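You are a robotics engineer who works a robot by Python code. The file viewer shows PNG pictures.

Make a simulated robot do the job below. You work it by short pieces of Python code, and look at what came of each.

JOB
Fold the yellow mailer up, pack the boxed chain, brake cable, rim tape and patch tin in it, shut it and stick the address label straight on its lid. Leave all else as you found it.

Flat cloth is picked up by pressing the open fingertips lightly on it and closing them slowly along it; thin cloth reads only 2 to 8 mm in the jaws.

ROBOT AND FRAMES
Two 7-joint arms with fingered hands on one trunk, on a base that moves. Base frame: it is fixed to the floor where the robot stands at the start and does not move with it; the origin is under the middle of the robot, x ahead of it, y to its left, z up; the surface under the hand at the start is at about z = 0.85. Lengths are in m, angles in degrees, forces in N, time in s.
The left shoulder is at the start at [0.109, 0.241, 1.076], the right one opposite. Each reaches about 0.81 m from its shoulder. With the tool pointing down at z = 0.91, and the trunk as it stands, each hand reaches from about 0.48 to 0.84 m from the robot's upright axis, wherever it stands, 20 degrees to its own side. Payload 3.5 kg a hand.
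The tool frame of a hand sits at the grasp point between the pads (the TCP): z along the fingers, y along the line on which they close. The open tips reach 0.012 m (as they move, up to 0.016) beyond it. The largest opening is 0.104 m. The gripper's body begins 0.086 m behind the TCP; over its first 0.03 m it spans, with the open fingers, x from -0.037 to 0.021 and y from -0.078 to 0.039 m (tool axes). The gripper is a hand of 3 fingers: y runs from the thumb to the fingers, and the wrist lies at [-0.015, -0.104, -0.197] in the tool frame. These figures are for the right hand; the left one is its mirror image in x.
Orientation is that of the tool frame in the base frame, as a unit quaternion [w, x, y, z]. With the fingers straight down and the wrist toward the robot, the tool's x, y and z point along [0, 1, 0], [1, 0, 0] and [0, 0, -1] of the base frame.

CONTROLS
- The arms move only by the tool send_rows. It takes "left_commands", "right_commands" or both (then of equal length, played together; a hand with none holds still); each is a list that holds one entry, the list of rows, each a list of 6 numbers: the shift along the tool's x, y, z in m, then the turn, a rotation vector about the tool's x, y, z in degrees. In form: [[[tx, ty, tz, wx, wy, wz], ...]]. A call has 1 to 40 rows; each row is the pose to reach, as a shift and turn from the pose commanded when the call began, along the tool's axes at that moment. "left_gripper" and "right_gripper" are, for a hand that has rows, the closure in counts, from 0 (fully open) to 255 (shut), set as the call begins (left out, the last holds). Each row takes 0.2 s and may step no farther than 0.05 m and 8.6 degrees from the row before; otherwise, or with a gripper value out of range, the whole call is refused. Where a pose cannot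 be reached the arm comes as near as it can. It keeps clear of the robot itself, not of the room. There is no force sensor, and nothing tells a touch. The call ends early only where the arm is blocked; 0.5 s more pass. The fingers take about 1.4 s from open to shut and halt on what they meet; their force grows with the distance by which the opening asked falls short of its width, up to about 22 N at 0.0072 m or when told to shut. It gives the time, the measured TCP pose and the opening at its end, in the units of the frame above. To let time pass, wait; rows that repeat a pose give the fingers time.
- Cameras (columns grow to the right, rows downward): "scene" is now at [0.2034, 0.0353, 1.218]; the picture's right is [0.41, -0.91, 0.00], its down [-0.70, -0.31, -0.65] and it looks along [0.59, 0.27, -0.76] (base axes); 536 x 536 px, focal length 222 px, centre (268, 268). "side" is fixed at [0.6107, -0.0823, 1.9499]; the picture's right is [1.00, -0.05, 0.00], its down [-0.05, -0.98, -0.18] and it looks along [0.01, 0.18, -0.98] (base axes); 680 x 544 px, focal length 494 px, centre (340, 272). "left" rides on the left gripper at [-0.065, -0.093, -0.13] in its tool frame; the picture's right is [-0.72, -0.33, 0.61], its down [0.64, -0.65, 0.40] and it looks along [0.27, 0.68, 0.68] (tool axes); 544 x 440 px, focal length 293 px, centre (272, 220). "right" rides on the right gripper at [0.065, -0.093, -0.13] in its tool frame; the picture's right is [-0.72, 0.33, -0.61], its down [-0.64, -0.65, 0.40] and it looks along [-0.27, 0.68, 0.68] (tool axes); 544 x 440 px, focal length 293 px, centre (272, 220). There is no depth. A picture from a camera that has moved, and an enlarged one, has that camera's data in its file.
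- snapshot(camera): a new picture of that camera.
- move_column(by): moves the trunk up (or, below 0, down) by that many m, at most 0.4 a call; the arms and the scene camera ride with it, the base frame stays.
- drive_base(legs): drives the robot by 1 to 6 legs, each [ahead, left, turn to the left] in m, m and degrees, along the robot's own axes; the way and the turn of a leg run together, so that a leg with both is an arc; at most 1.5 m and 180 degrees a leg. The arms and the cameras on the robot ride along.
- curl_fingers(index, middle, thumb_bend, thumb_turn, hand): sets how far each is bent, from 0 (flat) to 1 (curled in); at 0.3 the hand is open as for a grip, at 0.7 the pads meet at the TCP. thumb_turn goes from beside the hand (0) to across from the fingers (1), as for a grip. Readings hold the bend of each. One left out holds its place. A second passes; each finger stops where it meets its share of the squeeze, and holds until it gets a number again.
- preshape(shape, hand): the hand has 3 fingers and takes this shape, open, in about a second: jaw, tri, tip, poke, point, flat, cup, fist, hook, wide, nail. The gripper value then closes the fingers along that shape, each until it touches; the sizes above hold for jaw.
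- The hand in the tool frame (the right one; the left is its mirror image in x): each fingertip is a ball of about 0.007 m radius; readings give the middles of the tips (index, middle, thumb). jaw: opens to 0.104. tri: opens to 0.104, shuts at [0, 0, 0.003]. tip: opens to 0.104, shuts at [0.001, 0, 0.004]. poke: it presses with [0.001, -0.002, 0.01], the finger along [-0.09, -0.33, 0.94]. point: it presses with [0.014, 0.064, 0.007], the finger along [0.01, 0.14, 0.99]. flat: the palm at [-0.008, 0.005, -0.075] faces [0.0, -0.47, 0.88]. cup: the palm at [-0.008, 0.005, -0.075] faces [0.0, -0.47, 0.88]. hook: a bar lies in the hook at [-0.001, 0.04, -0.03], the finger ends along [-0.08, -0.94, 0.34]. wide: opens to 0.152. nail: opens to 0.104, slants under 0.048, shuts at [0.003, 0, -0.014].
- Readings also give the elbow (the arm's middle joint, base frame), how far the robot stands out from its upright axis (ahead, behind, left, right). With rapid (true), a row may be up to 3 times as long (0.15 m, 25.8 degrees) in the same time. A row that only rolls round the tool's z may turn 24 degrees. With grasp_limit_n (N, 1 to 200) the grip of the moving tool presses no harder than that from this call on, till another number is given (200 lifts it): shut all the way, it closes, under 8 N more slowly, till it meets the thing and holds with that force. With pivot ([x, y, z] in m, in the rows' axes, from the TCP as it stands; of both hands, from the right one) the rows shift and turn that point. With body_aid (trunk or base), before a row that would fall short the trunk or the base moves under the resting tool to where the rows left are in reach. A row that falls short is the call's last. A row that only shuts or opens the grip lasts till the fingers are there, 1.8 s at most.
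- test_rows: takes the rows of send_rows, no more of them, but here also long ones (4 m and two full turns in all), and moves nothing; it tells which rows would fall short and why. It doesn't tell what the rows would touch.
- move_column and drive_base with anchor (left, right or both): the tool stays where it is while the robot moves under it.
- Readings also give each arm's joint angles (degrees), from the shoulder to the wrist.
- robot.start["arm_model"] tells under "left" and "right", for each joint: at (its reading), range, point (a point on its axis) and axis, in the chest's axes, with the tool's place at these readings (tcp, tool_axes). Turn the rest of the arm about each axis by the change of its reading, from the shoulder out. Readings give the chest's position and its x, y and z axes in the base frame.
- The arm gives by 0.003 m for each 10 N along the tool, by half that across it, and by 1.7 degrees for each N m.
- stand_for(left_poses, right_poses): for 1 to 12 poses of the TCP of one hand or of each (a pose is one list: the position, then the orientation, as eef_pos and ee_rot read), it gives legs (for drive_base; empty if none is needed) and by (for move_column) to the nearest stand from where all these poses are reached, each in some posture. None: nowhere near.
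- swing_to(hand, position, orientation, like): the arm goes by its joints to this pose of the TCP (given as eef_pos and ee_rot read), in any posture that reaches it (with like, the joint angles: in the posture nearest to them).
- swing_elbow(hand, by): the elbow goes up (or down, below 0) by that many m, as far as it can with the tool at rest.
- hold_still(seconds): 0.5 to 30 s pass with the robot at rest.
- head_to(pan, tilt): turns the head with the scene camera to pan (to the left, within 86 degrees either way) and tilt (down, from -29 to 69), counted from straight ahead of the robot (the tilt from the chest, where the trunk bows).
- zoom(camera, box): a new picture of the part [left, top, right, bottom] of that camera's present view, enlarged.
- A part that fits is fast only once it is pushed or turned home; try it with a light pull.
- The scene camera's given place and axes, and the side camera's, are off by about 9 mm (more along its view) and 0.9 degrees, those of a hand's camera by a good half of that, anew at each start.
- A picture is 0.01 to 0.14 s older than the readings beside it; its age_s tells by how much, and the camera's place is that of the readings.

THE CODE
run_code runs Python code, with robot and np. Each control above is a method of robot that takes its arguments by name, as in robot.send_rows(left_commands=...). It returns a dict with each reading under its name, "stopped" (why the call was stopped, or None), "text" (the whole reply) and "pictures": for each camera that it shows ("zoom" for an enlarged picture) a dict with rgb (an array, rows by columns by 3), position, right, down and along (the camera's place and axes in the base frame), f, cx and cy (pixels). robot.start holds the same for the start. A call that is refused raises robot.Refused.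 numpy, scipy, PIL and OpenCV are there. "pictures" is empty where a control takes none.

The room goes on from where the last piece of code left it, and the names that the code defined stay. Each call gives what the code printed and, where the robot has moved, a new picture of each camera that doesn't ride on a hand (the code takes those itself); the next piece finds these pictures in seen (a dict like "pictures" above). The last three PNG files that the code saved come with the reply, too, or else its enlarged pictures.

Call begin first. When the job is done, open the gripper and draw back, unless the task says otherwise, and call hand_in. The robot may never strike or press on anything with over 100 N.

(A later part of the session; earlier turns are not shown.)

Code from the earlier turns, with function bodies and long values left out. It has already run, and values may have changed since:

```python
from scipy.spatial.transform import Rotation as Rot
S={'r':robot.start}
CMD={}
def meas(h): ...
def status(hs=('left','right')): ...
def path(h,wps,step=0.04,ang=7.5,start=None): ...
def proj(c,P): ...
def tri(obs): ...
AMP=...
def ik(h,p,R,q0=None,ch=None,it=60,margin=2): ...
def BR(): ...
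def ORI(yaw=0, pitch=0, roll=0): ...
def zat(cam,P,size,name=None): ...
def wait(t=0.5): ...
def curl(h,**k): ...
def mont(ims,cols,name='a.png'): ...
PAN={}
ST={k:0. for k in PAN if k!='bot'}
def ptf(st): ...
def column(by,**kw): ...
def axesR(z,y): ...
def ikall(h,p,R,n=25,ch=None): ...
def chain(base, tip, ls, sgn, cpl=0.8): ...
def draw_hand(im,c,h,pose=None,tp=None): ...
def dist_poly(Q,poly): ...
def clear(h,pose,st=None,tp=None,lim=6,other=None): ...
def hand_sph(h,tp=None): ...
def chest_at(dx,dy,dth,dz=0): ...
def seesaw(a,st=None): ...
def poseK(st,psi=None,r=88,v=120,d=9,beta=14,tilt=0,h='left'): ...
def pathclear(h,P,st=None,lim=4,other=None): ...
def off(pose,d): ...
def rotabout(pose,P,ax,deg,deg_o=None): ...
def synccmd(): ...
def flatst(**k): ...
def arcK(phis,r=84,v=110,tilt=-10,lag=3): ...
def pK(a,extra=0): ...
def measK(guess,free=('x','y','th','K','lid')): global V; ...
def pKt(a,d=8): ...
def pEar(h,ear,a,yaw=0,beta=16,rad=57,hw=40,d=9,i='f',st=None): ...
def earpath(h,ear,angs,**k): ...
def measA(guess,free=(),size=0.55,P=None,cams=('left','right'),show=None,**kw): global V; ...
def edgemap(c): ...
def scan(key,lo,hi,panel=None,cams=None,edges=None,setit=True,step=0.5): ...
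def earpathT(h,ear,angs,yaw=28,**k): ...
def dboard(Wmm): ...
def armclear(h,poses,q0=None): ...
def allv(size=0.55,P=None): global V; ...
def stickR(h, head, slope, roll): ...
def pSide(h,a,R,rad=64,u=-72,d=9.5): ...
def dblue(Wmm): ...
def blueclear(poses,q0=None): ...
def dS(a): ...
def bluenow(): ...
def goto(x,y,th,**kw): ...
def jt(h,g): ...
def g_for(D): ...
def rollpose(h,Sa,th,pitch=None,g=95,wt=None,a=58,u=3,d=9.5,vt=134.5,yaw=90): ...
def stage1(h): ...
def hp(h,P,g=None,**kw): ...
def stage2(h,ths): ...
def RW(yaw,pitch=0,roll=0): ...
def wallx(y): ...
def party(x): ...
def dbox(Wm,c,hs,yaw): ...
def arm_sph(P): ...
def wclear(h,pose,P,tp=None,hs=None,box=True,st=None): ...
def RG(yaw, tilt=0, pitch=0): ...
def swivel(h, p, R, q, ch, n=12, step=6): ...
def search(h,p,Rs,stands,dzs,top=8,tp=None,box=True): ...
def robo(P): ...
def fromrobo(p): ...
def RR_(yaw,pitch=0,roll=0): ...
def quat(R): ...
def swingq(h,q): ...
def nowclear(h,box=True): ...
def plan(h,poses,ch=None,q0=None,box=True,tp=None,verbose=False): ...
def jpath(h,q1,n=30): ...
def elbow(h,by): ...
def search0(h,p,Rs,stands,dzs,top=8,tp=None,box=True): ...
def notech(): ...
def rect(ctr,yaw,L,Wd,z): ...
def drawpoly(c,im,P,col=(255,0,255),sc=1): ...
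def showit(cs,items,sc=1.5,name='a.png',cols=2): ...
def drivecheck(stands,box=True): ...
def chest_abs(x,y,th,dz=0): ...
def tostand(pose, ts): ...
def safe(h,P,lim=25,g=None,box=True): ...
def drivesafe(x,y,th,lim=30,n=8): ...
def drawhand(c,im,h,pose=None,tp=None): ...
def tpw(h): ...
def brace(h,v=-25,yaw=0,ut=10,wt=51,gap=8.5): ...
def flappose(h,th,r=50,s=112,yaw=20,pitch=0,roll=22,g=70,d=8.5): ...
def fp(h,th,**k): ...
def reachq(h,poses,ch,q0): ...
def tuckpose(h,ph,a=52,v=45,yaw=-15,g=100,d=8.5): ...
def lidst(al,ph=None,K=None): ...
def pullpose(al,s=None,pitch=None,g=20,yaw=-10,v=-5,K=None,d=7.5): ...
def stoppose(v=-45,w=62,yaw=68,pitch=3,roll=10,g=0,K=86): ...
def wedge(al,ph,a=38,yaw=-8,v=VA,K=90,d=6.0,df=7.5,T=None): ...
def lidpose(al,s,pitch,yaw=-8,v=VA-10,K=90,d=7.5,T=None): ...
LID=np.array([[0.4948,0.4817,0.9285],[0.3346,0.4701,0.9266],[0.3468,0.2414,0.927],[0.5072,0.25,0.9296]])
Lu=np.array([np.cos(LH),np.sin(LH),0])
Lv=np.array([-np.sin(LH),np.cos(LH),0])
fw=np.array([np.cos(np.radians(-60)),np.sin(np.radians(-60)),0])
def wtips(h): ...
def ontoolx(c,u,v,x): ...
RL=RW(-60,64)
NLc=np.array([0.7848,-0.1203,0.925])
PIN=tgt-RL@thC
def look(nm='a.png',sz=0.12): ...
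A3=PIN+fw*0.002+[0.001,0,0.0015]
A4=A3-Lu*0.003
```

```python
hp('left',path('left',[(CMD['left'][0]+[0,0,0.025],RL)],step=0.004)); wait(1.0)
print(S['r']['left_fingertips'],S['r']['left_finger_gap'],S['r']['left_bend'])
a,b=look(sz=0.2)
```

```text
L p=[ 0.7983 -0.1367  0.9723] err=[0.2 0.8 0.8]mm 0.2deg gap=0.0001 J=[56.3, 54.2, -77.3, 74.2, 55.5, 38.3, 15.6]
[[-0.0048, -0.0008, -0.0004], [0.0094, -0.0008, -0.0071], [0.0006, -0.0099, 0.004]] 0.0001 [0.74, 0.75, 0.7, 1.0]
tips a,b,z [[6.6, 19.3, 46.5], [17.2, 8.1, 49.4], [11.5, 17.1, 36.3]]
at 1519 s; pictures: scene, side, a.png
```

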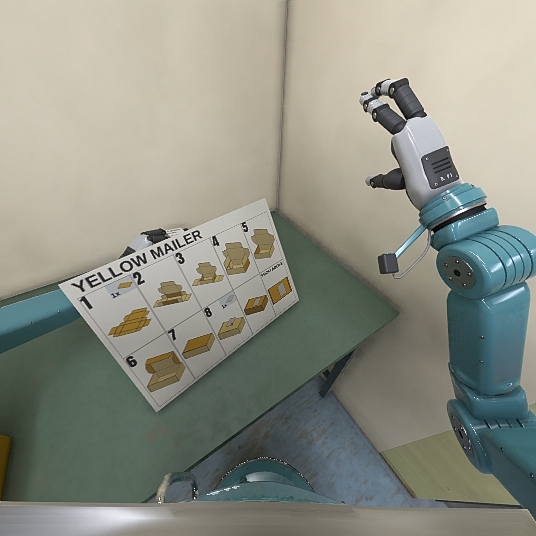

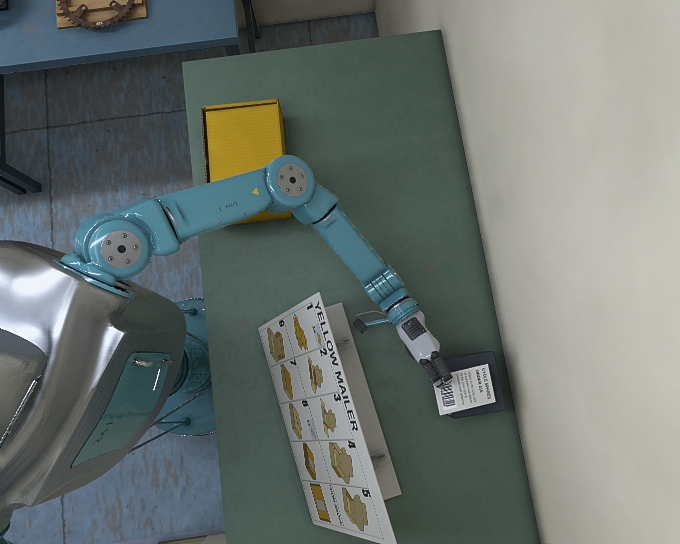

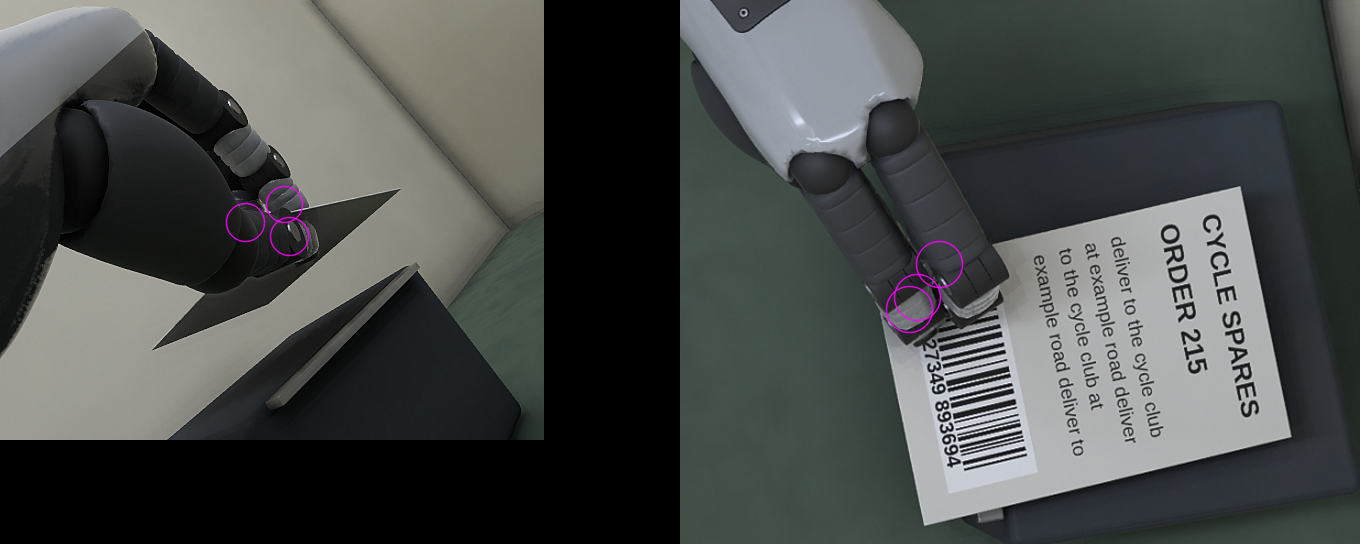

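```python
Q={}
for nm,ua,ub in (('nr',(400,189),(244,525)),('fr',(270,303),(611,437)),('fl',(152,350),(561,186))):
    Q[nm],e=tri([(a,*ua),(b,*ub)]); print(nm,Q[nm],e)
print(np.linalg.norm(Q['nr']-Q['fr']),np.linalg.norm(Q['fl']-Q['fr']))
from scipy.optimize import least_squares
LL,LW=0.1146,0.0767
LCN={'nl':np.array([-LL/2,LW/2,0]),'nr':np.array([-LL/2,-LW/2,0]),'fr':np.array([LL/2,-LW/2,0]),'fl':np.array([LL/2,LW/2,0])}
def labfit(obs,x0):
    def f(x):
        R=Rot.from_euler('ZYX',x[3:],degrees=True).as_matrix()
        return np.concatenate([(proj(c_,x[:3]+R@LCN[k])-uv)*np.linalg.norm(x[:3]-c_['position'])/c_['f']*1000 for c_,k,uv in obs])
    r=least_squares(f,x0,x_scale=[.001]*3+[1]*3); print('label ctr',np.round(r.x[:3],4),'yaw,pitch(nose down+),roll',np.round(r.x[3:],1),'res mm',np.round(r.fun,1))
    return r.x[:3],Rot.from_euler('ZYX',r.x[3:],degrees=True).as_matrix()
lc,lR=labfit([(a,'nr',(400,189)),(a,'fr',(270,303)),(a,'fl',(152,350)),(b,'nr',(244,525)),(b,'fr',(611,437)),(b,'fl',(561,186))],[0.85,-0.15,0.96,8,0,0])
p,R=meas('left'); LT=(R.T@(lc-p),R.T@lR)
print('tips in label frame',np.round(((wtips('left')-lc)@lR+[LL/2,-LW/2,0])*1000,1))
for i in range(3): wait(2); print(S['r']['left_fingertips'])
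a2,b2=look(sz=0.2)
```

```text
nr [ 0.7962 -0.2022  0.9535] [array([ 0.1, -0. ]), array([-0. , -0.1])]
fr [ 0.9089 -0.1829  0.9468] [array([ 0., -0.]), array([-0.1, -0. ])]
fl [ 0.8975 -0.1078  0.9606] [array([ 1.2, -0.7]), array([ 0.4, -2.1])]
0.11457559498258973 0.07721574725992089
label ctr [ 0.8467 -0.155   0.957 ] yaw,pitch(nose down+),roll [ 9.7  3.4 10.3] res mm [-0.2  0.1 -0.2  0.1  1.1 -0.5  0.1 -0.3  0.1 -0.2 -0.2 -0.3]
tips in label frame [[  6.8 -11.8   6.9]
 [ 17.8  -0.7   8.5]
 [ 12.4 -11.6  -3.1]]
[[-0.0048, -0.0008, -0.0004], [0.0094, -0.0008, -0.0071], [0.0006, -0.0099, 0.004]]
[[-0.0048, -0.0008, -0.0004], [0.0094, -0.0008, -0.0071], [0.0006, -0.0099, 0.004]]
[[-0.0048, -0.0008, -0.0004], [0.0094, -0.0008, -0.0071], [0.0006, -0.0099, 0.004]]
tips a,b,z [[6.6, 19.3, 46.5], [17.2, 8.1, 49.4], [11.5, 17.1, 36.3]]
at 1525 s; pictures: scene, side, a.png
```

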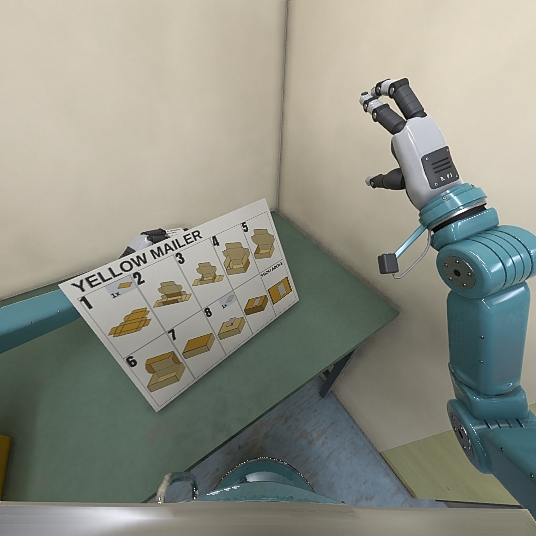

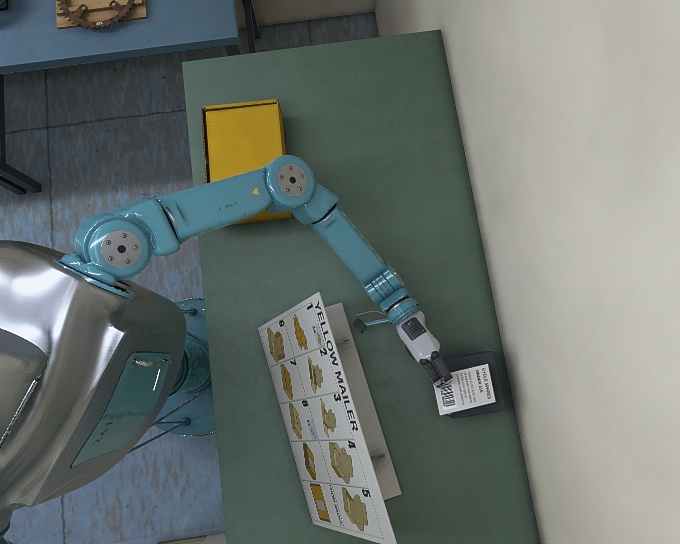

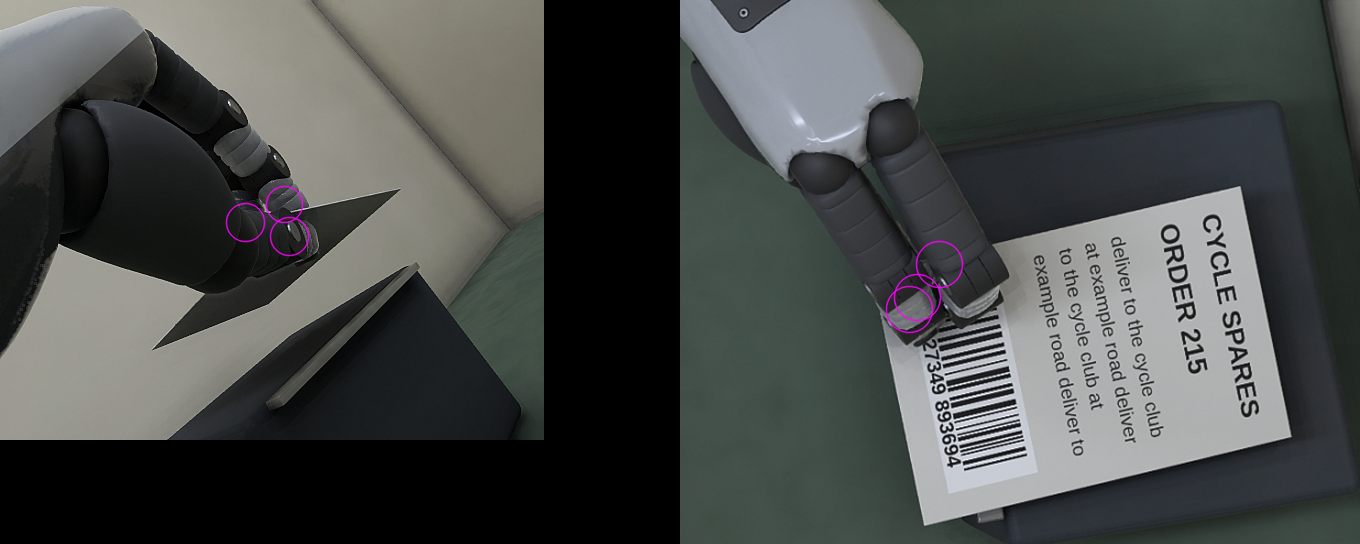

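```python
tpH=S['r']['left_fingertips']
LIDC=LID.mean(0); print(LIDC)
eu=BR()[:,0]; ev=BR()[:,1]
def labpose(roll,h,du=0,dv=0,dyaw=0,pitch=-0.8):
    # label hinged on its right long edge; h = height of that edge above the lid (m)
    R=Rot.from_euler('ZYX',[3.2+dyaw,pitch,roll],degrees=True).as_matrix()
    E=LIDC+eu*du+ev*(dv-0.019-LW/2)+[0,0,h]
    return E+R@np.array([0,LW/2,0]),R
def handfor(lp):
    R=lp[1]@LT[1].T; return (lp[0]-R@LT[0],R)
PL=handfor(labpose(19,0)); print(PL[0], np.degrees(np.arctan2(PL[1][1,2],PL[1][0,2])), np.degrees(np.arccos(-PL[1][2,2])), PL[1][2,0])
n_,Ps,r_=hand_sph('left',tpH); W=Ps@PL[1].T+PL[0]
T_=ptf(ST); d=np.min([dist_poly((W*1000-T_[nm][1])@T_[nm][0],PAN[nm]['poly'])-r_*1000 for nm in ('F','K','lid','SL','SR')],0)
print({k:int(min(d[i] for i in range(len(n_)) if n_[i]==k)) for k in dict.fromkeys(n_)})
stands=[(x,y,t) for x in (-0.2,-0.14,-0.08,-0.02) for y in (0.15,0.22,0.28,0.33) for t in (-30,-20,-10,0,10)]
o=search0('left',PL[0],{'p':PL[1]},stands,[0,-0.06,-0.12],top=40,tp=tpH,box=False)
```

```text
[0.4209 0.3608 0.9279]
[0.3745 0.3609 0.9559] -62.52758442027433 57.48793693731681 0.11915722238101775
{'idx1': 50, 'idx2': 30, 'idx3': 14, 'mid1': 58, 'mid2': 33, 'mid3': 19, 'th1': 14, 'th2': 9, 'th3': 5, 'palm': 36, 'flange': 18, 'wrist': 37, 'cam': 56, 'camarm': 55}
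74 p (-0.2, 0.15, -30) 0 {'board': 360, 'wall': 533, 'part': 965, 'disp': 622, 'table': 74} [ 43.  92. -93.  83.  47.  74.  21.] [0.13 0.58 1.2 ]
74 p (-0.2, 0.15, -30) -0.06 {'board': 360, 'wall': 533, 'part': 954, 'disp': 622, 'table': 74} [ 56. 103. -95.  94.  43.  69.  26.] [0.11 0.59 1.18]
74 p (-0.2, 0.15, -30) -0.12 {'board': 360, 'wall': 533, 'part': 944, 'disp': 622, 'table': 74} [ 59. 114. -90. 102.  41.  68.  33.] [0.09 0.59 1.16]
74 p (-0.2, 0.15, -20) 0 {'board': 360, 'wall': 533, 'part': 997, 'disp': 622, 'table': 74} [ 35.  80. -67.  80.  29.  62.  35.] [0.09 0.61 1.15]
74 p (-0.2, 0.15, -20) -0.06 {'board': 360, 'wall': 533, 'part': 988, 'disp': 622, 'table': 74} [ 25.  91. -52.  92.  33.  59.  35.] [0.08 0.62 1.14]
74 p (-0.2, 0.15, -20) -0.12 {'board': 360, 'wall': 533, 'part': 980, 'disp': 622, 'table': 74} [ 20. 105. -47. 101.  44.  63.  32.] [0.09 0.62 1.15]
74 p (-0.2, 0.15, -10) 0 {'board': 360, 'wall': 533, 'part': 1012, 'disp': 622, 'table': 74} [ 64.  66. -92.  72.  25.  60.  39.] [0.07 0.61 1.13]
74 p (-0.2, 0.15, 0) 0 {'board': 360, 'wall': 533, 'part': 1012, 'disp': 622, 'table': 74} [  39.   34.  -21.   60.  135.  -68. -102.] [0.02 0.55 1.01]
74 p (-0.2, 0.15, 0) -0.06 {'board': 360, 'wall': 533, 'part': 1012, 'disp': 622, 'table': 74} [ 39.  41. -20.  77. 136. -61. -92.] [0.02 0.58 0.96]
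74 p (-0.2, 0.15, 10) 0 {'board': 360, 'wall': 533, 'part': 1012, 'disp': 622, 'table': 74} [  54.   19.  -30.   41.  132.  -75. -106.] [0.03 0.52 1.04]
74 p (-0.2, 0.15, 10) -0.06 {'board': 360, 'wall': 533, 'part': 1012, 'disp': 622, 'table': 74} [ 53.  27. -30.  64. 131. -66. -93.] [0.02 0.56 0.97]
74 p (-0.2, 0.22, -30) 0 {'board': 360, 'wall': 533, 'part': 1012, 'disp': 622, 'table': 74} [ 29.  90. -73.  93.  49.  61.  15.] [0.14 0.65 1.19]
74 p (-0.2, 0.22, -30) -0.06 {'board': 360, 'wall': 533, 'part': 1012, 'disp': 622, 'table': 74} [ 60. 101. -94. 104.  46.  56.  20.] [0.12 0.66 1.17]
74 p (-0.2, 0.22, -30) -0.12 {'board': 360, 'wall': 533, 'part': 1012, 'disp': 622, 'table': 74} [ 71. 111. -93. 113.  40.  51.  31.] [0.09 0.67 1.14]
74 p (-0.2, 0.22, -20) 0 {'board': 360, 'wall': 533, 'part': 1012, 'disp': 622, 'table': 74} [ 42.  76. -72.  89.  32.  50.  29.] [0.1  0.67 1.14]
74 p (-0.2, 0.22, -20) -0.06 {'board': 360, 'wall': 533, 'part': 1012, 'disp': 622, 'table': 74} [ 38.  86. -60. 101.  34.  46.  31.] [0.09 0.69 1.12]
74 p (-0.2, 0.22, -20) -0.12 {'board': 360, 'wall': 533, 'part': 1012, 'disp': 622, 'table': 74} [ 28.  98. -45. 110.  42.  45.  31.] [0.09 0.69 1.12]
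74 p (-0.2, 0.22, -10) 0 {'board': 360, 'wall': 533, 'part': 1012, 'disp': 622, 'table': 74} [  71.   62. -101.   81.   35.   51.   30.] [0.09 0.67 1.14]
74 p (-0.2, 0.22, -10) -0.06 {'board': 360, 'wall': 533, 'part': 1012, 'disp': 622, 'table': 74} [ 77.  71. -96.  94.  30.  43.  36.] [0.08 0.69 1.1 ]
74 p (-0.2, 0.22, 0) 0 {'board': 360, 'wall': 533, 'part': 1012, 'disp': 622, 'table': 74} [ 37.  29. -23.  69. 130. -59. -99.] [0.02 0.6  1.  ]
74 p (-0.2, 0.22, 10) 0 {'board': 360, 'wall': 533, 'part': 1012, 'disp': 622, 'table': 74} [  50.   16.  -33.   52.  130.  -64. -103.] [0.02 0.57 1.02]
74 p (-0.2, 0.28, -30) 0 {'board': 360, 'wall': 533, 'part': 1012, 'disp': 622, 'table': 74} [-18.  73.  -7.  99.  26.  41.  27.] [0.11 0.71 1.12]
74 p (-0.2, 0.28, -30) -0.06 {'board': 360, 'wall': 533, 'part': 1012, 'disp': 622, 'table': 74} [ 46.  96. -78. 111.  54.  48.  11.] [0.14 0.71 1.16]
74 p (-0.2, 0.28, -30) -0.12 {'board': 360, 'wall': 533, 'part': 1012, 'disp': 622, 'table': 74} [ 82. 106. -99. 119.  43.  39.  25.] [0.11 0.72 1.11]
74 p (-0.2, 0.28, -20) 0 {'board': 360, 'wall': 533, 'part': 1012, 'disp': 622, 'table': 74} [ 43.  71. -69.  93.  33.  40.  25.] [0.11 0.72 1.12]
74 p (-0.2, 0.28, -20) -0.06 {'board': 360, 'wall': 533, 'part': 1012, 'disp': 622, 'table': 74} [ 44.  80. -63. 106.  36.  35.  27.] [0.11 0.73 1.1 ]
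74 p (-0.2, 0.28, -20) -0.12 {'board': 360, 'wall': 533, 'part': 1012, 'disp': 622, 'table': 74} [ 41.  89. -51. 115.  39.  31.  30.] [0.11 0.75 1.08]
74 p (-0.2, 0.28, -10) 0 {'board': 360, 'wall': 533, 'part': 1012, 'disp': 622, 'table': 74} [  71.   56. -100.   85.   40.   43.   24.] [0.11 0.71 1.13]
74 p (-0.2, 0.28, -10) -0.06 {'board': 360, 'wall': 533, 'part': 1012, 'disp': 622, 'table': 74} [ 80.  65. -99.  98.  40.  35.  27.] [0.11 0.73 1.1 ]
74 p (-0.2, 0.28, -10) -0.12 {'board': 360, 'wall': 533, 'part': 1012, 'disp': 622, 'table': 74} [ 91.  71. -98. 109.  38.  28.  33.] [0.1  0.75 1.06]
74 p (-0.2, 0.28, 0) 0 {'board': 360, 'wall': 533, 'part': 1012, 'disp': 622, 'table': 74} [  81.   38. -113.   73.   46.   48.   26.] [0.1  0.69 1.14]
74 p (-0.2, 0.28, 10) 0 {'board': 360, 'wall': 533, 'part': 1012, 'disp': 622, 'table': 74} [  48.   12.  -35.   57.  126.  -57. -101.] [0.02 0.61 1.01]
74 p (-0.2, 0.33, -30) 0 {'board': 360, 'wall': 533, 'part': 1012, 'disp': 622, 'table': 74} [ -7.  64. -11. 102.  13.  30.  36.] [0.1  0.74 1.08]
74 p (-0.2, 0.33, -30) -0.06 {'board': 360, 'wall': 533, 'part': 1012, 'disp': 622, 'table': 74} [-21.  68.   9. 114.  15.  25.  40.] [0.1  0.76 1.05]
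74 p (-0.2, 0.33, -30) -0.12 {'board': 360, 'wall': 533, 'part': 1012, 'disp': 622, 'table': 74} [ 81. 100. -96. 123.  55.  31.  13.] [0.14 0.76 1.1 ]
74 p (-0.2, 0.33, -20) 0 {'board': 360, 'wall': 533, 'part': 1012, 'disp': 622, 'table': 74} [ 42.  65. -66.  95.  33.  32.  22.] [0.12 0.75 1.1 ]
74 p (-0.2, 0.33, -20) -0.06 {'board': 360, 'wall': 533, 'part': 1012, 'disp': 622, 'table': 74} [ 45.  73. -60. 108.  37.  26.  23.] [0.12 0.77 1.07]
74 p (-0.2, 0.33, -20) -0.12 {'board': 360, 'wall': 533, 'part': 1012, 'disp': 622, 'table': 74} [ 48.  81. -54. 118.  41.  20.  26.] [0.13 0.78 1.05]
74 p (-0.2, 0.33, -10) 0 {'board': 360, 'wall': 533, 'part': 1012, 'disp': 622, 'table': 74} [ 69.  51. -96.  86.  43.  36.  20.] [0.12 0.74 1.12]
74 p (-0.2, 0.33, -10) -0.06 {'board': 360, 'wall': 533, 'part': 1012, 'disp': 622, 'table': 74} [ 78.  59. -95.  99.  46.  29.  19.] [0.13 0.76 1.09]
at 1525 s; pictures: none, as the robot has not moved
```

```python
PINR=LIDC+ev*(-0.019-LW/2+0.007)+[0,0,0.012]
tpR=[[0.003,0.045,0.004],[-0.011,0.03,-0.03],[0,-0.045,0.003]]
res=[]
qL0=np.array([55,70,-70,95,40,35,25.]); qR0=np.array([56,60,-45,110,70,-45,12.])
for x in (-0.24,-0.2,-0.16,-0.12):
  for y in (0.22,0.28,0.33):
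    for t in (-20,-10,0):
      for dz in (0.03,-0.03):
        ch=chest_abs(x,y,t,dz)
        qa,ep,er,Pa=ik('left',*PL,qL0,ch,it=80)
        if ep+er>1: continue
        for roll in (10,25):
            qb,ep2,er2,Pb=ik('right',PINR,ORI(0,0,roll),qR0,ch,it=80)
            if ep2+er2>1: continue
            mg=min(np.min(np.minimum(q-AMP[h]['rg'][:,0],AMP[h]['rg'][:,1]-q)) for h,q in (('left',qa),('right',qb)))
            res.append((round(mg),(x,y,t),dz,roll,np.round(qa).astype(int).tolist(),np.round(qb).astype(int).tolist(),np.round(Pa[3],2).tolist(),np.round(Pb[3],2).tolist()))
res.sort(key=lambda o:-o[0])
for o in res[:30]: print(*o)
```

```text
46 (-0.12, 0.33, 0) 0.03 25 [56, 42, -85, 89, 27, 31, 24] [51, 23, -55, 96, 33, -65, 62] [0.12, 0.75, 1.09] [0.15, -0.0, 1.06]
44 (-0.16, 0.33, 0) -0.03 25 [66, 44, -84, 93, 25, 25, 32] [62, 21, -53, 94, 39, -70, 61] [0.11, 0.76, 1.06] [0.16, 0.0, 1.03]
42 (-0.16, 0.33, 0) 0.03 25 [60, 37, -87, 78, 24, 35, 30] [55, 19, -55, 85, 36, -61, 57] [0.1, 0.73, 1.1] [0.13, 0.01, 1.07]
41 (-0.2, 0.33, 0) -0.03 25 [70, 39, -86, 82, 22, 31, 39] [66, 18, -53, 82, 42, -66, 55] [0.09, 0.74, 1.07] [0.13, 0.02, 1.04]
39 (-0.12, 0.28, 0) -0.03 25 [61, 55, -82, 102, 23, 28, 32] [60, 16, -56, 100, 32, -76, 69] [0.11, 0.75, 1.07] [0.19, -0.02, 1.02]
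39 (-0.12, 0.33, 0) -0.03 25 [61, 49, -82, 103, 28, 21, 25] [59, 24, -54, 105, 36, -74, 66] [0.13, 0.78, 1.06] [0.18, -0.01, 1.02]
38 (-0.2, 0.33, 0) 0.03 25 [63, 31, -88, 65, 21, 41, 36] [60, 15, -55, 72, 41, -56, 50] [0.09, 0.7, 1.1] [0.11, 0.04, 1.09]
38 (-0.12, 0.28, 0) 0.03 25 [55, 48, -85, 88, 23, 37, 29] [52, 15, -57, 91, 28, -66, 65] [0.11, 0.73, 1.11] [0.16, -0.01, 1.06]
37 (-0.16, 0.33, 0) 0.03 10 [60, 37, -87, 78, 24, 35, 30] [60, 14, -60, 83, 28, -73, 56] [0.1, 0.73, 1.1] [0.15, 0.04, 1.09]
37 (-0.12, 0.33, 0) 0.03 10 [56, 42, -85, 89, 27, 31, 24] [57, 17, -60, 94, 26, -78, 61] [0.12, 0.75, 1.09] [0.17, 0.03, 1.07]
36 (-0.24, 0.33, 0) -0.03 25 [73, 33, -88, 68, 20, 37, 44] [70, 13, -53, 68, 46, -61, 48] [0.08, 0.71, 1.07] [0.1, 0.04, 1.06]
36 (-0.16, 0.28, 0) -0.03 25 [66, 50, -84, 92, 20, 32, 38] [64, 13, -55, 90, 35, -71, 63] [0.09, 0.73, 1.07] [0.17, -0.01, 1.03]
35 (-0.2, 0.33, 0) -0.03 10 [70, 39, -86, 82, 22, 31, 39] [71, 12, -58, 79, 34, -77, 54] [0.09, 0.74, 1.07] [0.14, 0.05, 1.06]
34 (-0.16, 0.28, 0) 0.03 25 [59, 43, -86, 77, 20, 41, 35] [57, 11, -56, 80, 32, -61, 59] [0.09, 0.7, 1.11] [0.14, 0.0, 1.07]
33 (-0.2, 0.28, 0) -0.03 25 [70, 45, -86, 81, 18, 37, 43] [67, 10, -55, 77, 38, -66, 57] [0.08, 0.71, 1.08] [0.14, 0.01, 1.05]
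32 (-0.24, 0.33, 0) 0.03 25 [66, 22, -90, 47, 20, 49, 42] [65, 9, -54, 55, 46, -51, 41] [0.07, 0.66, 1.11] [0.08, 0.07, 1.11]
32 (-0.2, 0.33, 0) 0.03 10 [63, 31, -88, 65, 21, 41, 36] [64, 9, -59, 69, 31, -67, 51] [0.09, 0.7, 1.1] [0.12, 0.06, 1.1]
32 (-0.16, 0.33, 0) -0.03 10 [66, 44, -84, 93, 25, 25, 32] [68, 15, -58, 91, 33, -83, 59] [0.11, 0.76, 1.06] [0.17, 0.03, 1.05]
32 (-0.12, 0.33, -10) 0.03 25 [46, 56, -78, 98, 36, 30, 12] [56, 9, -59, 84, 35, -61, 55] [0.14, 0.76, 1.1] [0.13, 0.02, 1.07]
32 (-0.12, 0.33, -10) -0.03 25 [49, 63, -72, 112, 40, 22, 12] [63, 11, -58, 93, 38, -71, 60] [0.15, 0.79, 1.07] [0.15, 0.0, 1.03]
31 (-0.12, 0.28, 0) 0.03 10 [55, 48, -85, 88, 23, 37, 29] [58, 8, -62, 88, 23, -79, 63] [0.11, 0.73, 1.11] [0.18, 0.02, 1.07]
30 (-0.24, 0.33, 0) -0.03 10 [73, 33, -88, 68, 20, 37, 44] [75, 7, -58, 65, 37, -71, 47] [0.08, 0.71, 1.07] [0.11, 0.07, 1.08]
30 (-0.2, 0.28, 0) 0.03 25 [63, 36, -88, 64, 19, 46, 40] [61, 7, -56, 66, 36, -56, 53] [0.07, 0.67, 1.11] [0.11, 0.03, 1.09]
30 (-0.16, 0.28, 0) -0.03 10 [66, 50, -84, 92, 20, 32, 38] [69, 7, -60, 85, 29, -83, 61] [0.09, 0.73, 1.07] [0.18, 0.03, 1.05]
30 (-0.16, 0.33, -10) -0.03 25 [56, 59, -76, 103, 34, 24, 22] [67, 7, -57, 81, 41, -66, 54] [0.13, 0.77, 1.07] [0.13, 0.02, 1.04]
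29 (-0.12, 0.22, 0) -0.03 25 [62, 62, -83, 99, 19, 37, 38] [62, 6, -58, 92, 27, -77, 71] [0.09, 0.71, 1.09] [0.2, -0.03, 1.02]
28 (-0.24, 0.28, 0) -0.03 25 [73, 38, -88, 67, 17, 43, 48] [72, 5, -54, 62, 42, -60, 50] [0.06, 0.68, 1.08] [0.11, 0.03, 1.07]
28 (-0.16, 0.28, 0) 0.03 10 [59, 43, -86, 77, 20, 41, 35] [62, 5, -61, 76, 25, -73, 58] [0.09, 0.7, 1.11] [0.15, 0.04, 1.09]
28 (-0.16, 0.33, -10) 0.03 25 [52, 52, -80, 89, 31, 33, 21] [60, 5, -59, 70, 40, -57, 49] [0.12, 0.75, 1.11] [0.1, 0.04, 1.09]
28 (-0.12, 0.22, 0) 0.03 25 [56, 54, -85, 85, 20, 45, 34] [54, 5, -59, 83, 23, -67, 67] [0.09, 0.69, 1.12] [0.17, -0.02, 1.06]
at 1525 s; pictures: none, as the robot has not moved
```

```python
def labnow():
    p,R=meas('left'); return p+R@LT[0],R@LT[1]
def labcorners(lp=None):
    c_,R=lp or labnow(); return np.array([c_+R@LCN[k] for k in ('nl','nr','fr','fl')])
P=path('left',[(np.array([0.79,-0.12,1.0]),RL),(np.array([0.765,0.02,1.09]),RW(-58,60))],step=0.02,ang=3)
print('label to wall',min((wallx(c_[:,1])-c_[:,0]).min() for c_ in [labcorners((p+R@LT[0],R@LT[1])) for p,R in P]))
safe('left',P,lim=30)
column(0.045,anchor='left')
status(); print(S['r']['left_fingertips'])
def labview(nm='a.png',cams=('left','side'),sz=0.22):
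    out=[];ims=[]
    for cn in cams:
        c_=zat(cn,labnow()[0],sz); i_=np.ascontiguousarray(c_['rgb'].copy()); drawpoly(c_,i_,labcorners()); out.append(c_); ims.append(i_)
    mont(ims,2,nm); return out
v=labview()
drivecheck([(0.106,-0.079,-20),(0.106,-0.079,-10),(0,-0.05,-10),(-0.15,0.0,-10),(-0.15,0,0)])
```

```text
label to wall 0.06714877990775858
({'board': 76, 'wall': 156, 'part': 477, 'disp': 51, 'table': 77, 'box': 101}, np.float64(0.0), array([ 61.,  89., -76.,  99.,  50.,  35.,  33.]), array([0.44, 0.35, 1.2 ]))
 L p=[0.7624 0.0186 1.0882] err=[-2.6 -1.4 -1.8]mm 0.3deg gap=0.0001 J=[58.1, 89.2, -73.8, 99.4, 50.9, 34.7, 32.1]
chest [0.1324, -0.0948, 1.2647] None
 L p=[0.7648 0.0209 1.088 ] err=[0. 0. 0.]mm 0.0deg gap=0.0001 J=[57.6, 83.2, -81.0, 92.3, 52.5, 39.8, 28.0]
 R p=[ 0.4972 -0.464   1.3156] err=[0. 0. 0.]mm 0.0deg gap=0.0982 J=[32.0, 24.1, -11.6, 133.8, 13.7, -33.8, 5.2]
[[-0.0048, -0.0008, -0.0004], [0.0094, -0.0008, -0.0071], [0.0006, -0.0099, 0.004]]
[  0.106  -0.079 -20.   ] [('left', array([0.75, 0.11, 1.09]), 'box', 140), ('right', array([ 0.55, -0.4 ,  1.32]), 'part', 141)]
[  0.106  -0.079 -10.   ] [('left', array([0.7 , 0.22, 1.09]), 'box', 117), ('right', array([ 0.6 , -0.32,  1.32]), 'table', 150)]
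[  0.    -0.05 -10.  ] [('left', array([0.6 , 0.25, 1.09]), 'box', 112), ('right', array([ 0.49, -0.29,  1.32]), 'part', 192)]
[ -0.15   0.   -10.  ] [('left', array([0.45, 0.3 , 1.09]), 'box', 120), ('right', array([ 0.34, -0.24,  1.32]), 'part', 259)]
[-0.15  0.    0.  ] [('left', array([0.39, 0.4 , 1.09]), 'box', 136), ('right', array([ 0.37, -0.16,  1.32]), 'board', 278)]
at 1529 s; pictures: scene, side, a.png
```

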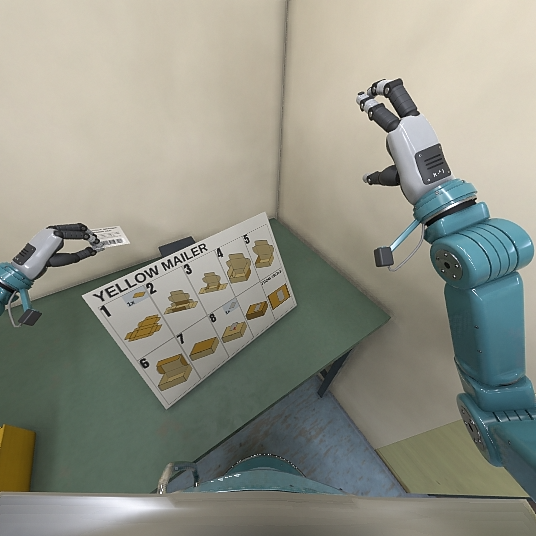

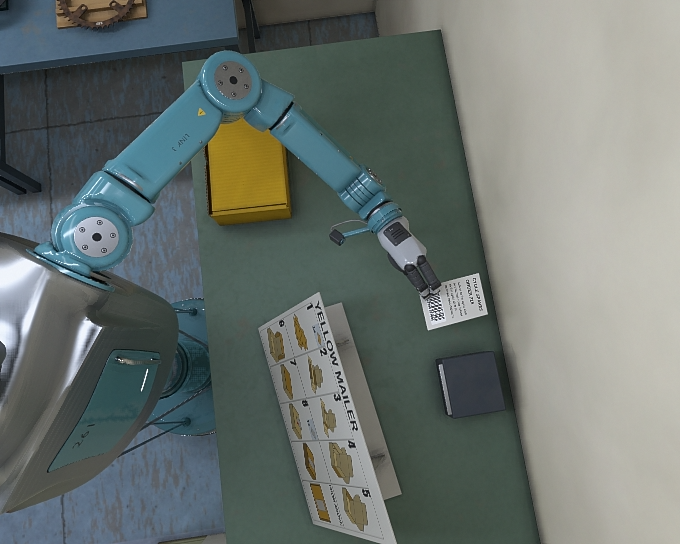

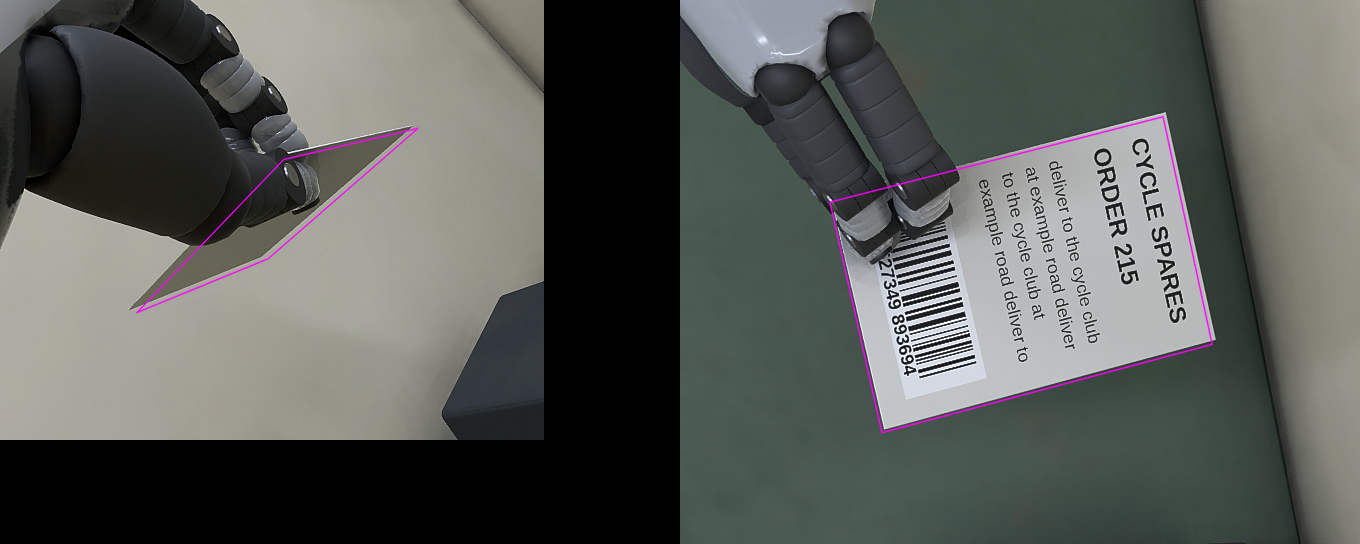

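```python
x0,y0,t0=S['r']['robot x, y, heading']
drivesafe(x0,y0,-12)
drivesafe(-0.15,0.0,-5)
status(); v=labview(); print(S['r']['left_fingertips'])
```

```text
drive clearance 91 ('left', 'board', array([  0.11,  -0.08, -28.  ]))
base [0.1053, -0.0817, -11.8] None stands [0.553, 0.24, 0.604, 0.424]
drive clearance 112 ('left', 'box', array([  0.03,  -0.06, -11.8 ]))
base [-0.1496, -0.0008, -5.2] None stands [0.553, 0.24, 0.604, 0.424]
 L p=[0.4213 0.3487 1.0886] err=[0. 0. 0.]mm 0.0deg gap=0.0001 J=[57.7, 83.3, -80.9, 92.5, 52.5, 39.8, 27.9]
 R p=[ 0.3596 -0.2015  1.3167] err=[0. 0. 0.]mm 0.0deg gap=0.0982 J=[32.1, 24.1, -11.6, 133.8, 13.7, -33.9, 5.2]
[[-0.0048, -0.0008, -0.0004], [0.0094, -0.0008, -0.0071], [0.0006, -0.0099, 0.004]]
at 1533 s; pictures: scene, side, a.png
```

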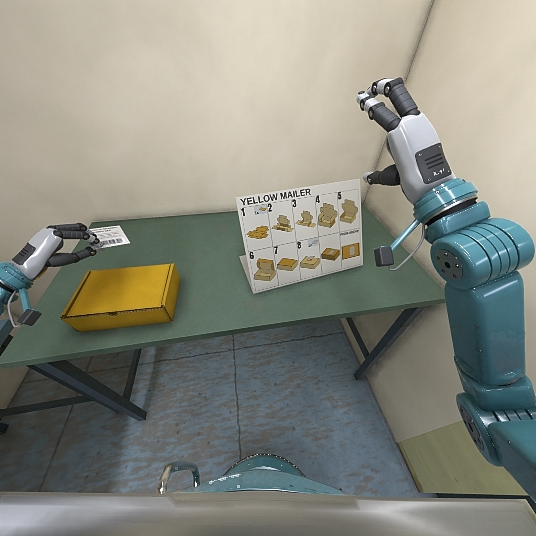

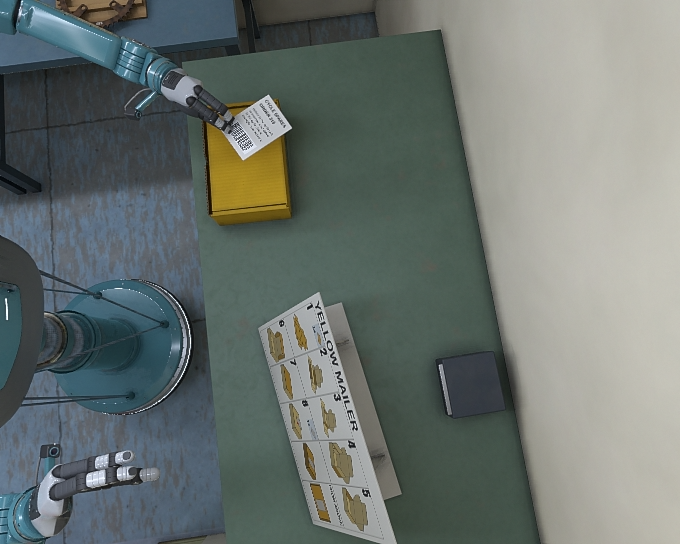

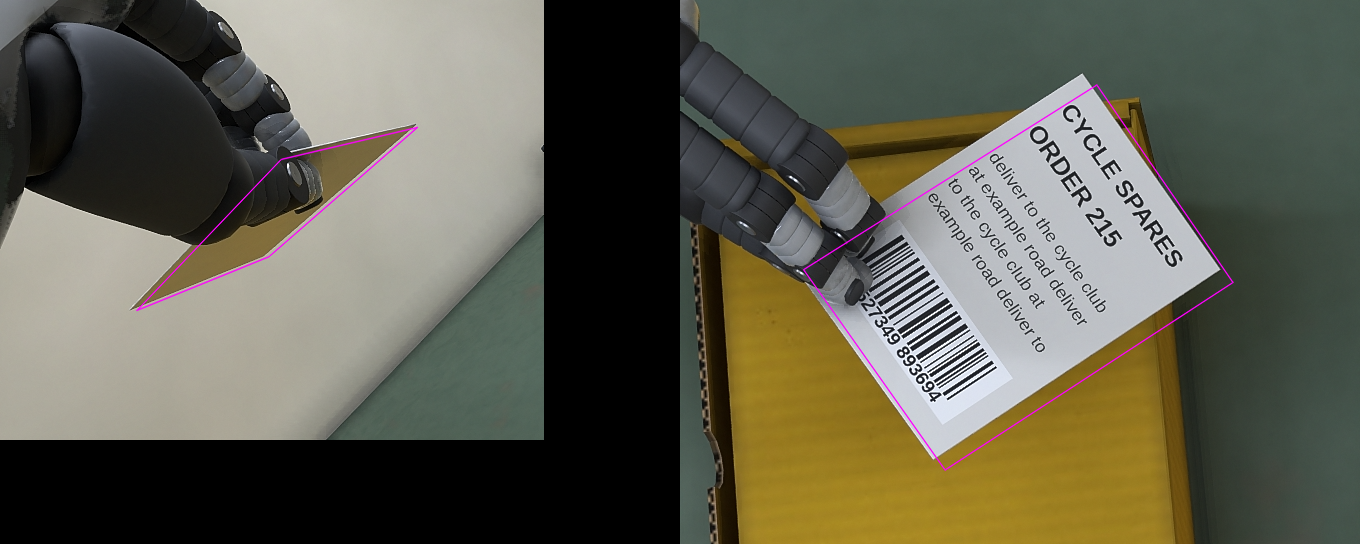

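```python
goto(-0.15,0.14,-5,anchor='left'); status()
H1=handfor(labpose(19,0.10))
P=path('left',[H1],step=0.015,ang=3); safe('left',P,lim=30)
goto(-0.15,0.31,0,anchor='left'); status()
print(nowclear('left'),S['r']['stands out'])
v=labview(cams=('left','side','scene'),sz=0.3)
```

```text
base [-0.1499, 0.142, -5.5] None stands [0.566, 0.24, 0.589, 0.424]
 L p=[0.4217 0.3486 1.0885] err=[0. 0. 0.]mm 0.0deg gap=0.0001 J=[51.5, 73.0, -71.9, 109.8, 88.1, 26.3, -17.2]
 R p=[ 0.3586 -0.0609  1.3161] err=[0. 0. 0.]mm 0.0deg gap=0.0982 J=[32.1, 24.1, -11.6, 133.8, 13.7, -33.9, 5.2]
({'board': 342, 'wall': 492, 'part': 995, 'disp': 609, 'table': 172, 'box': 105}, np.float64(0.1), array([ 69.,  71., -92.,  87.,  21.,  53.,  45.]), array([0.06, 0.64, 1.21]))
 L p=[0.3738 0.3607 1.0554] err=[-0.7 -0.2 -0.5]mm 0.4deg gap=0.0001 J=[67.9, 71.0, -90.7, 87.1, 20.8, 52.4, 44.9]
base [-0.147, 0.308, 0.1] None stands [0.546, 0.24, 0.506, 0.424]
 L p=[0.3743 0.3605 1.0555] err=[0. 0. 0.]mm 0.0deg gap=0.0001 J=[68.3, 46.7, -87.6, 93.2, 25.6, 27.1, 36.0]
 R p=[0.3753 0.1553 1.3167] err=[0. 0. 0.]mm 0.0deg gap=0.0982 J=[32.0, 24.1, -11.6, 133.8, 13.6, -33.9, 5.2]
({'board': 368, 'wall': 533, 'part': 1011, 'disp': 638, 'table': 173, 'box': 105}, array([0.101, 0.75 , 1.161])) [0.546, 0.24, 0.506, 0.424]
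at 1545 s; pictures: scene, side, a.png
```

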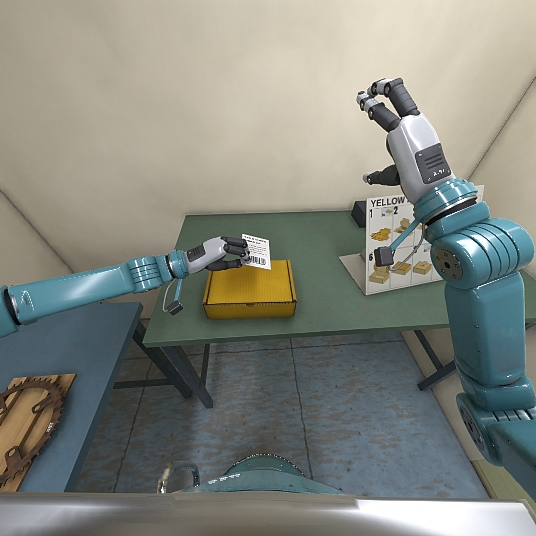

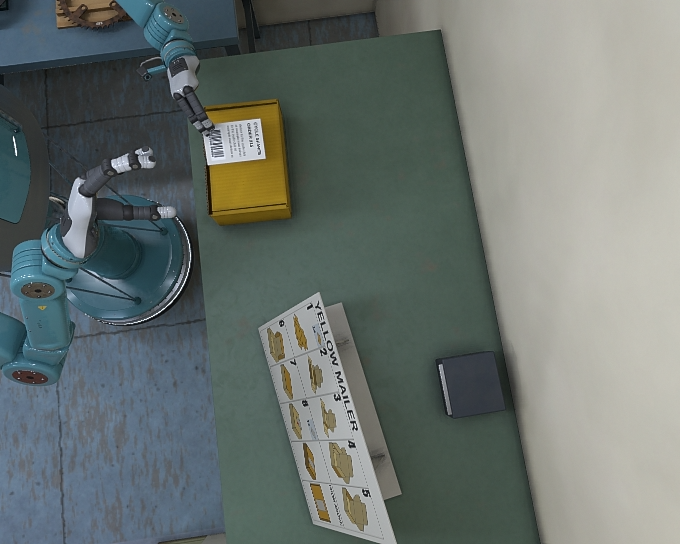

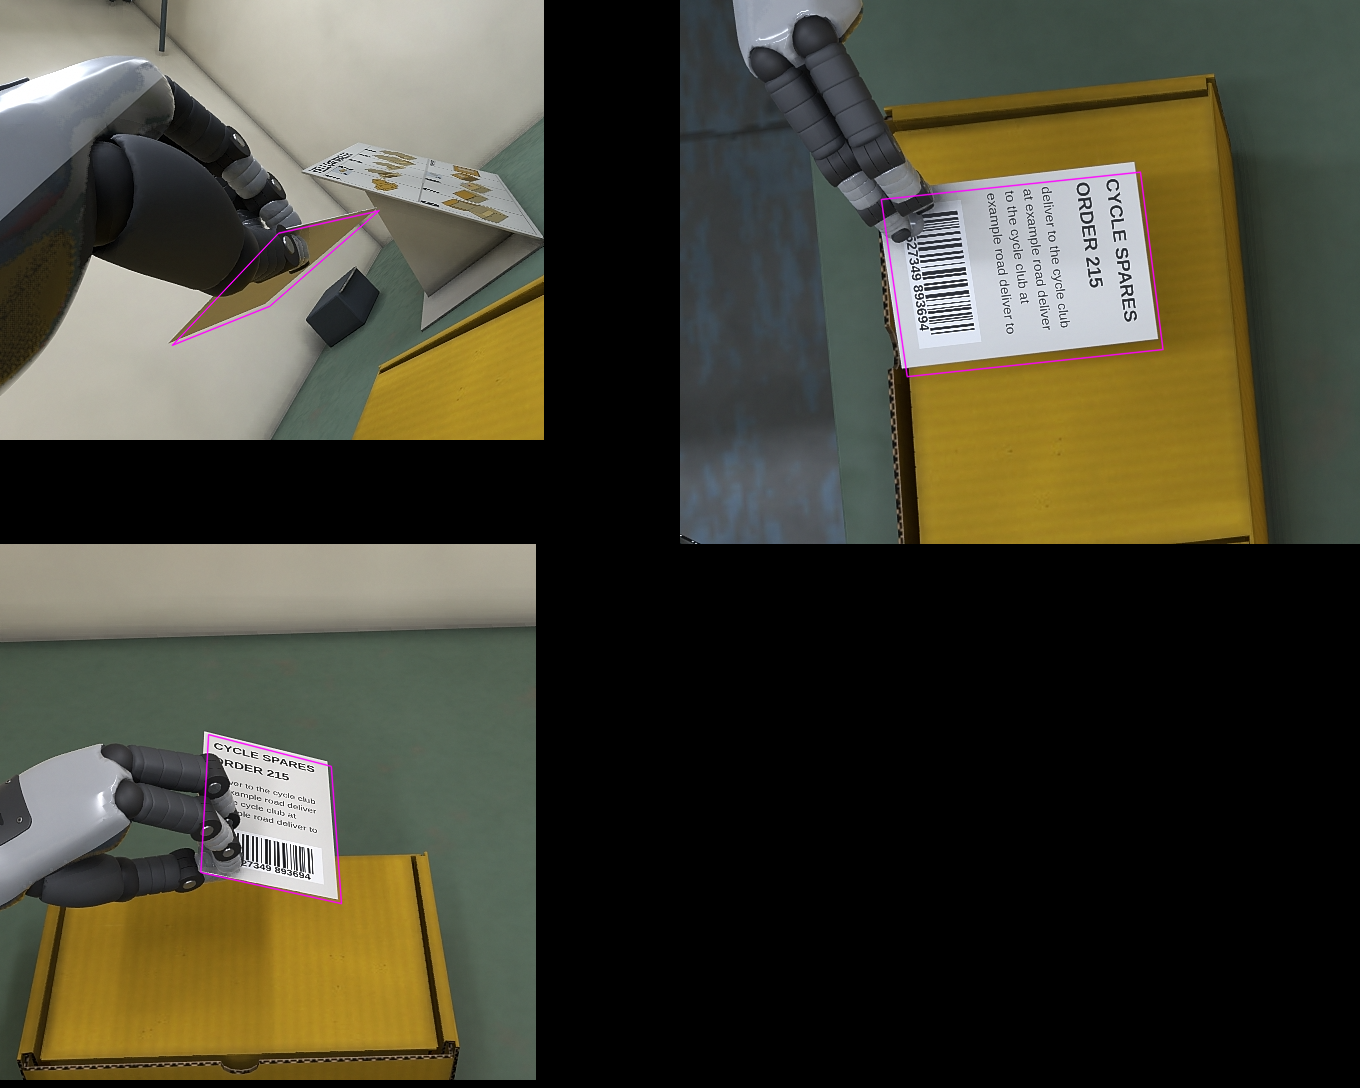

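```python
H2=handfor(labpose(19,0.02)); safe('left',path('left',[H2],step=0.015,ang=3),lim=15); wait(0.5)
Pc=LIDC+[0,0,0.01]
s1=zat('side',Pc,0.36); s2=zat('scene',Pc,0.33); s3=zat('left',labnow()[0],0.24)
mont([s1,s2,s3],2,'a.png')
for c_ in (s1,s2,s3): print(np.round([proj(c_,q) for q in labcorners()]).tolist(),np.round([proj(c_,q) for q in LID]).tolist())
```

```text
({'board': 361, 'wall': 533, 'part': 999, 'disp': 624, 'table': 94, 'box': 25}, np.float64(0.0), array([ 60.,  40., -88.,  80.,  24.,  37.,  31.]), array([0.1 , 0.72, 1.12]))
 L p=[0.3743 0.3599 0.9764] err=[-0.2 -1.   0.5]mm 0.3deg gap=0.0001 J=[59.4, 40.6, -87.2, 80.6, 23.6, 35.8, 31.0]
[[215.0, 230.0], [236.0, 381.0], [456.0, 358.0], [437.0, 207.0]] [[478.0, 65.0], [185.0, 100.0], [209.0, 503.0], [513.0, 471.0]]
[[239.0, 306.0], [369.0, 331.0], [360.0, 192.0], [245.0, 166.0]] [[98.0, 196.0], [67.0, 394.0], [470.0, 384.0], [443.0, 188.0]]
[[280.0, 181.0], [405.0, 152.0], [269.0, 271.0], [147.0, 320.0]] [[-40.0, 718.0], [219.0, 811.0], [504.0, 111.0], [316.0, 260.0]]
at 1547 s; pictures: scene, side, a.png
```

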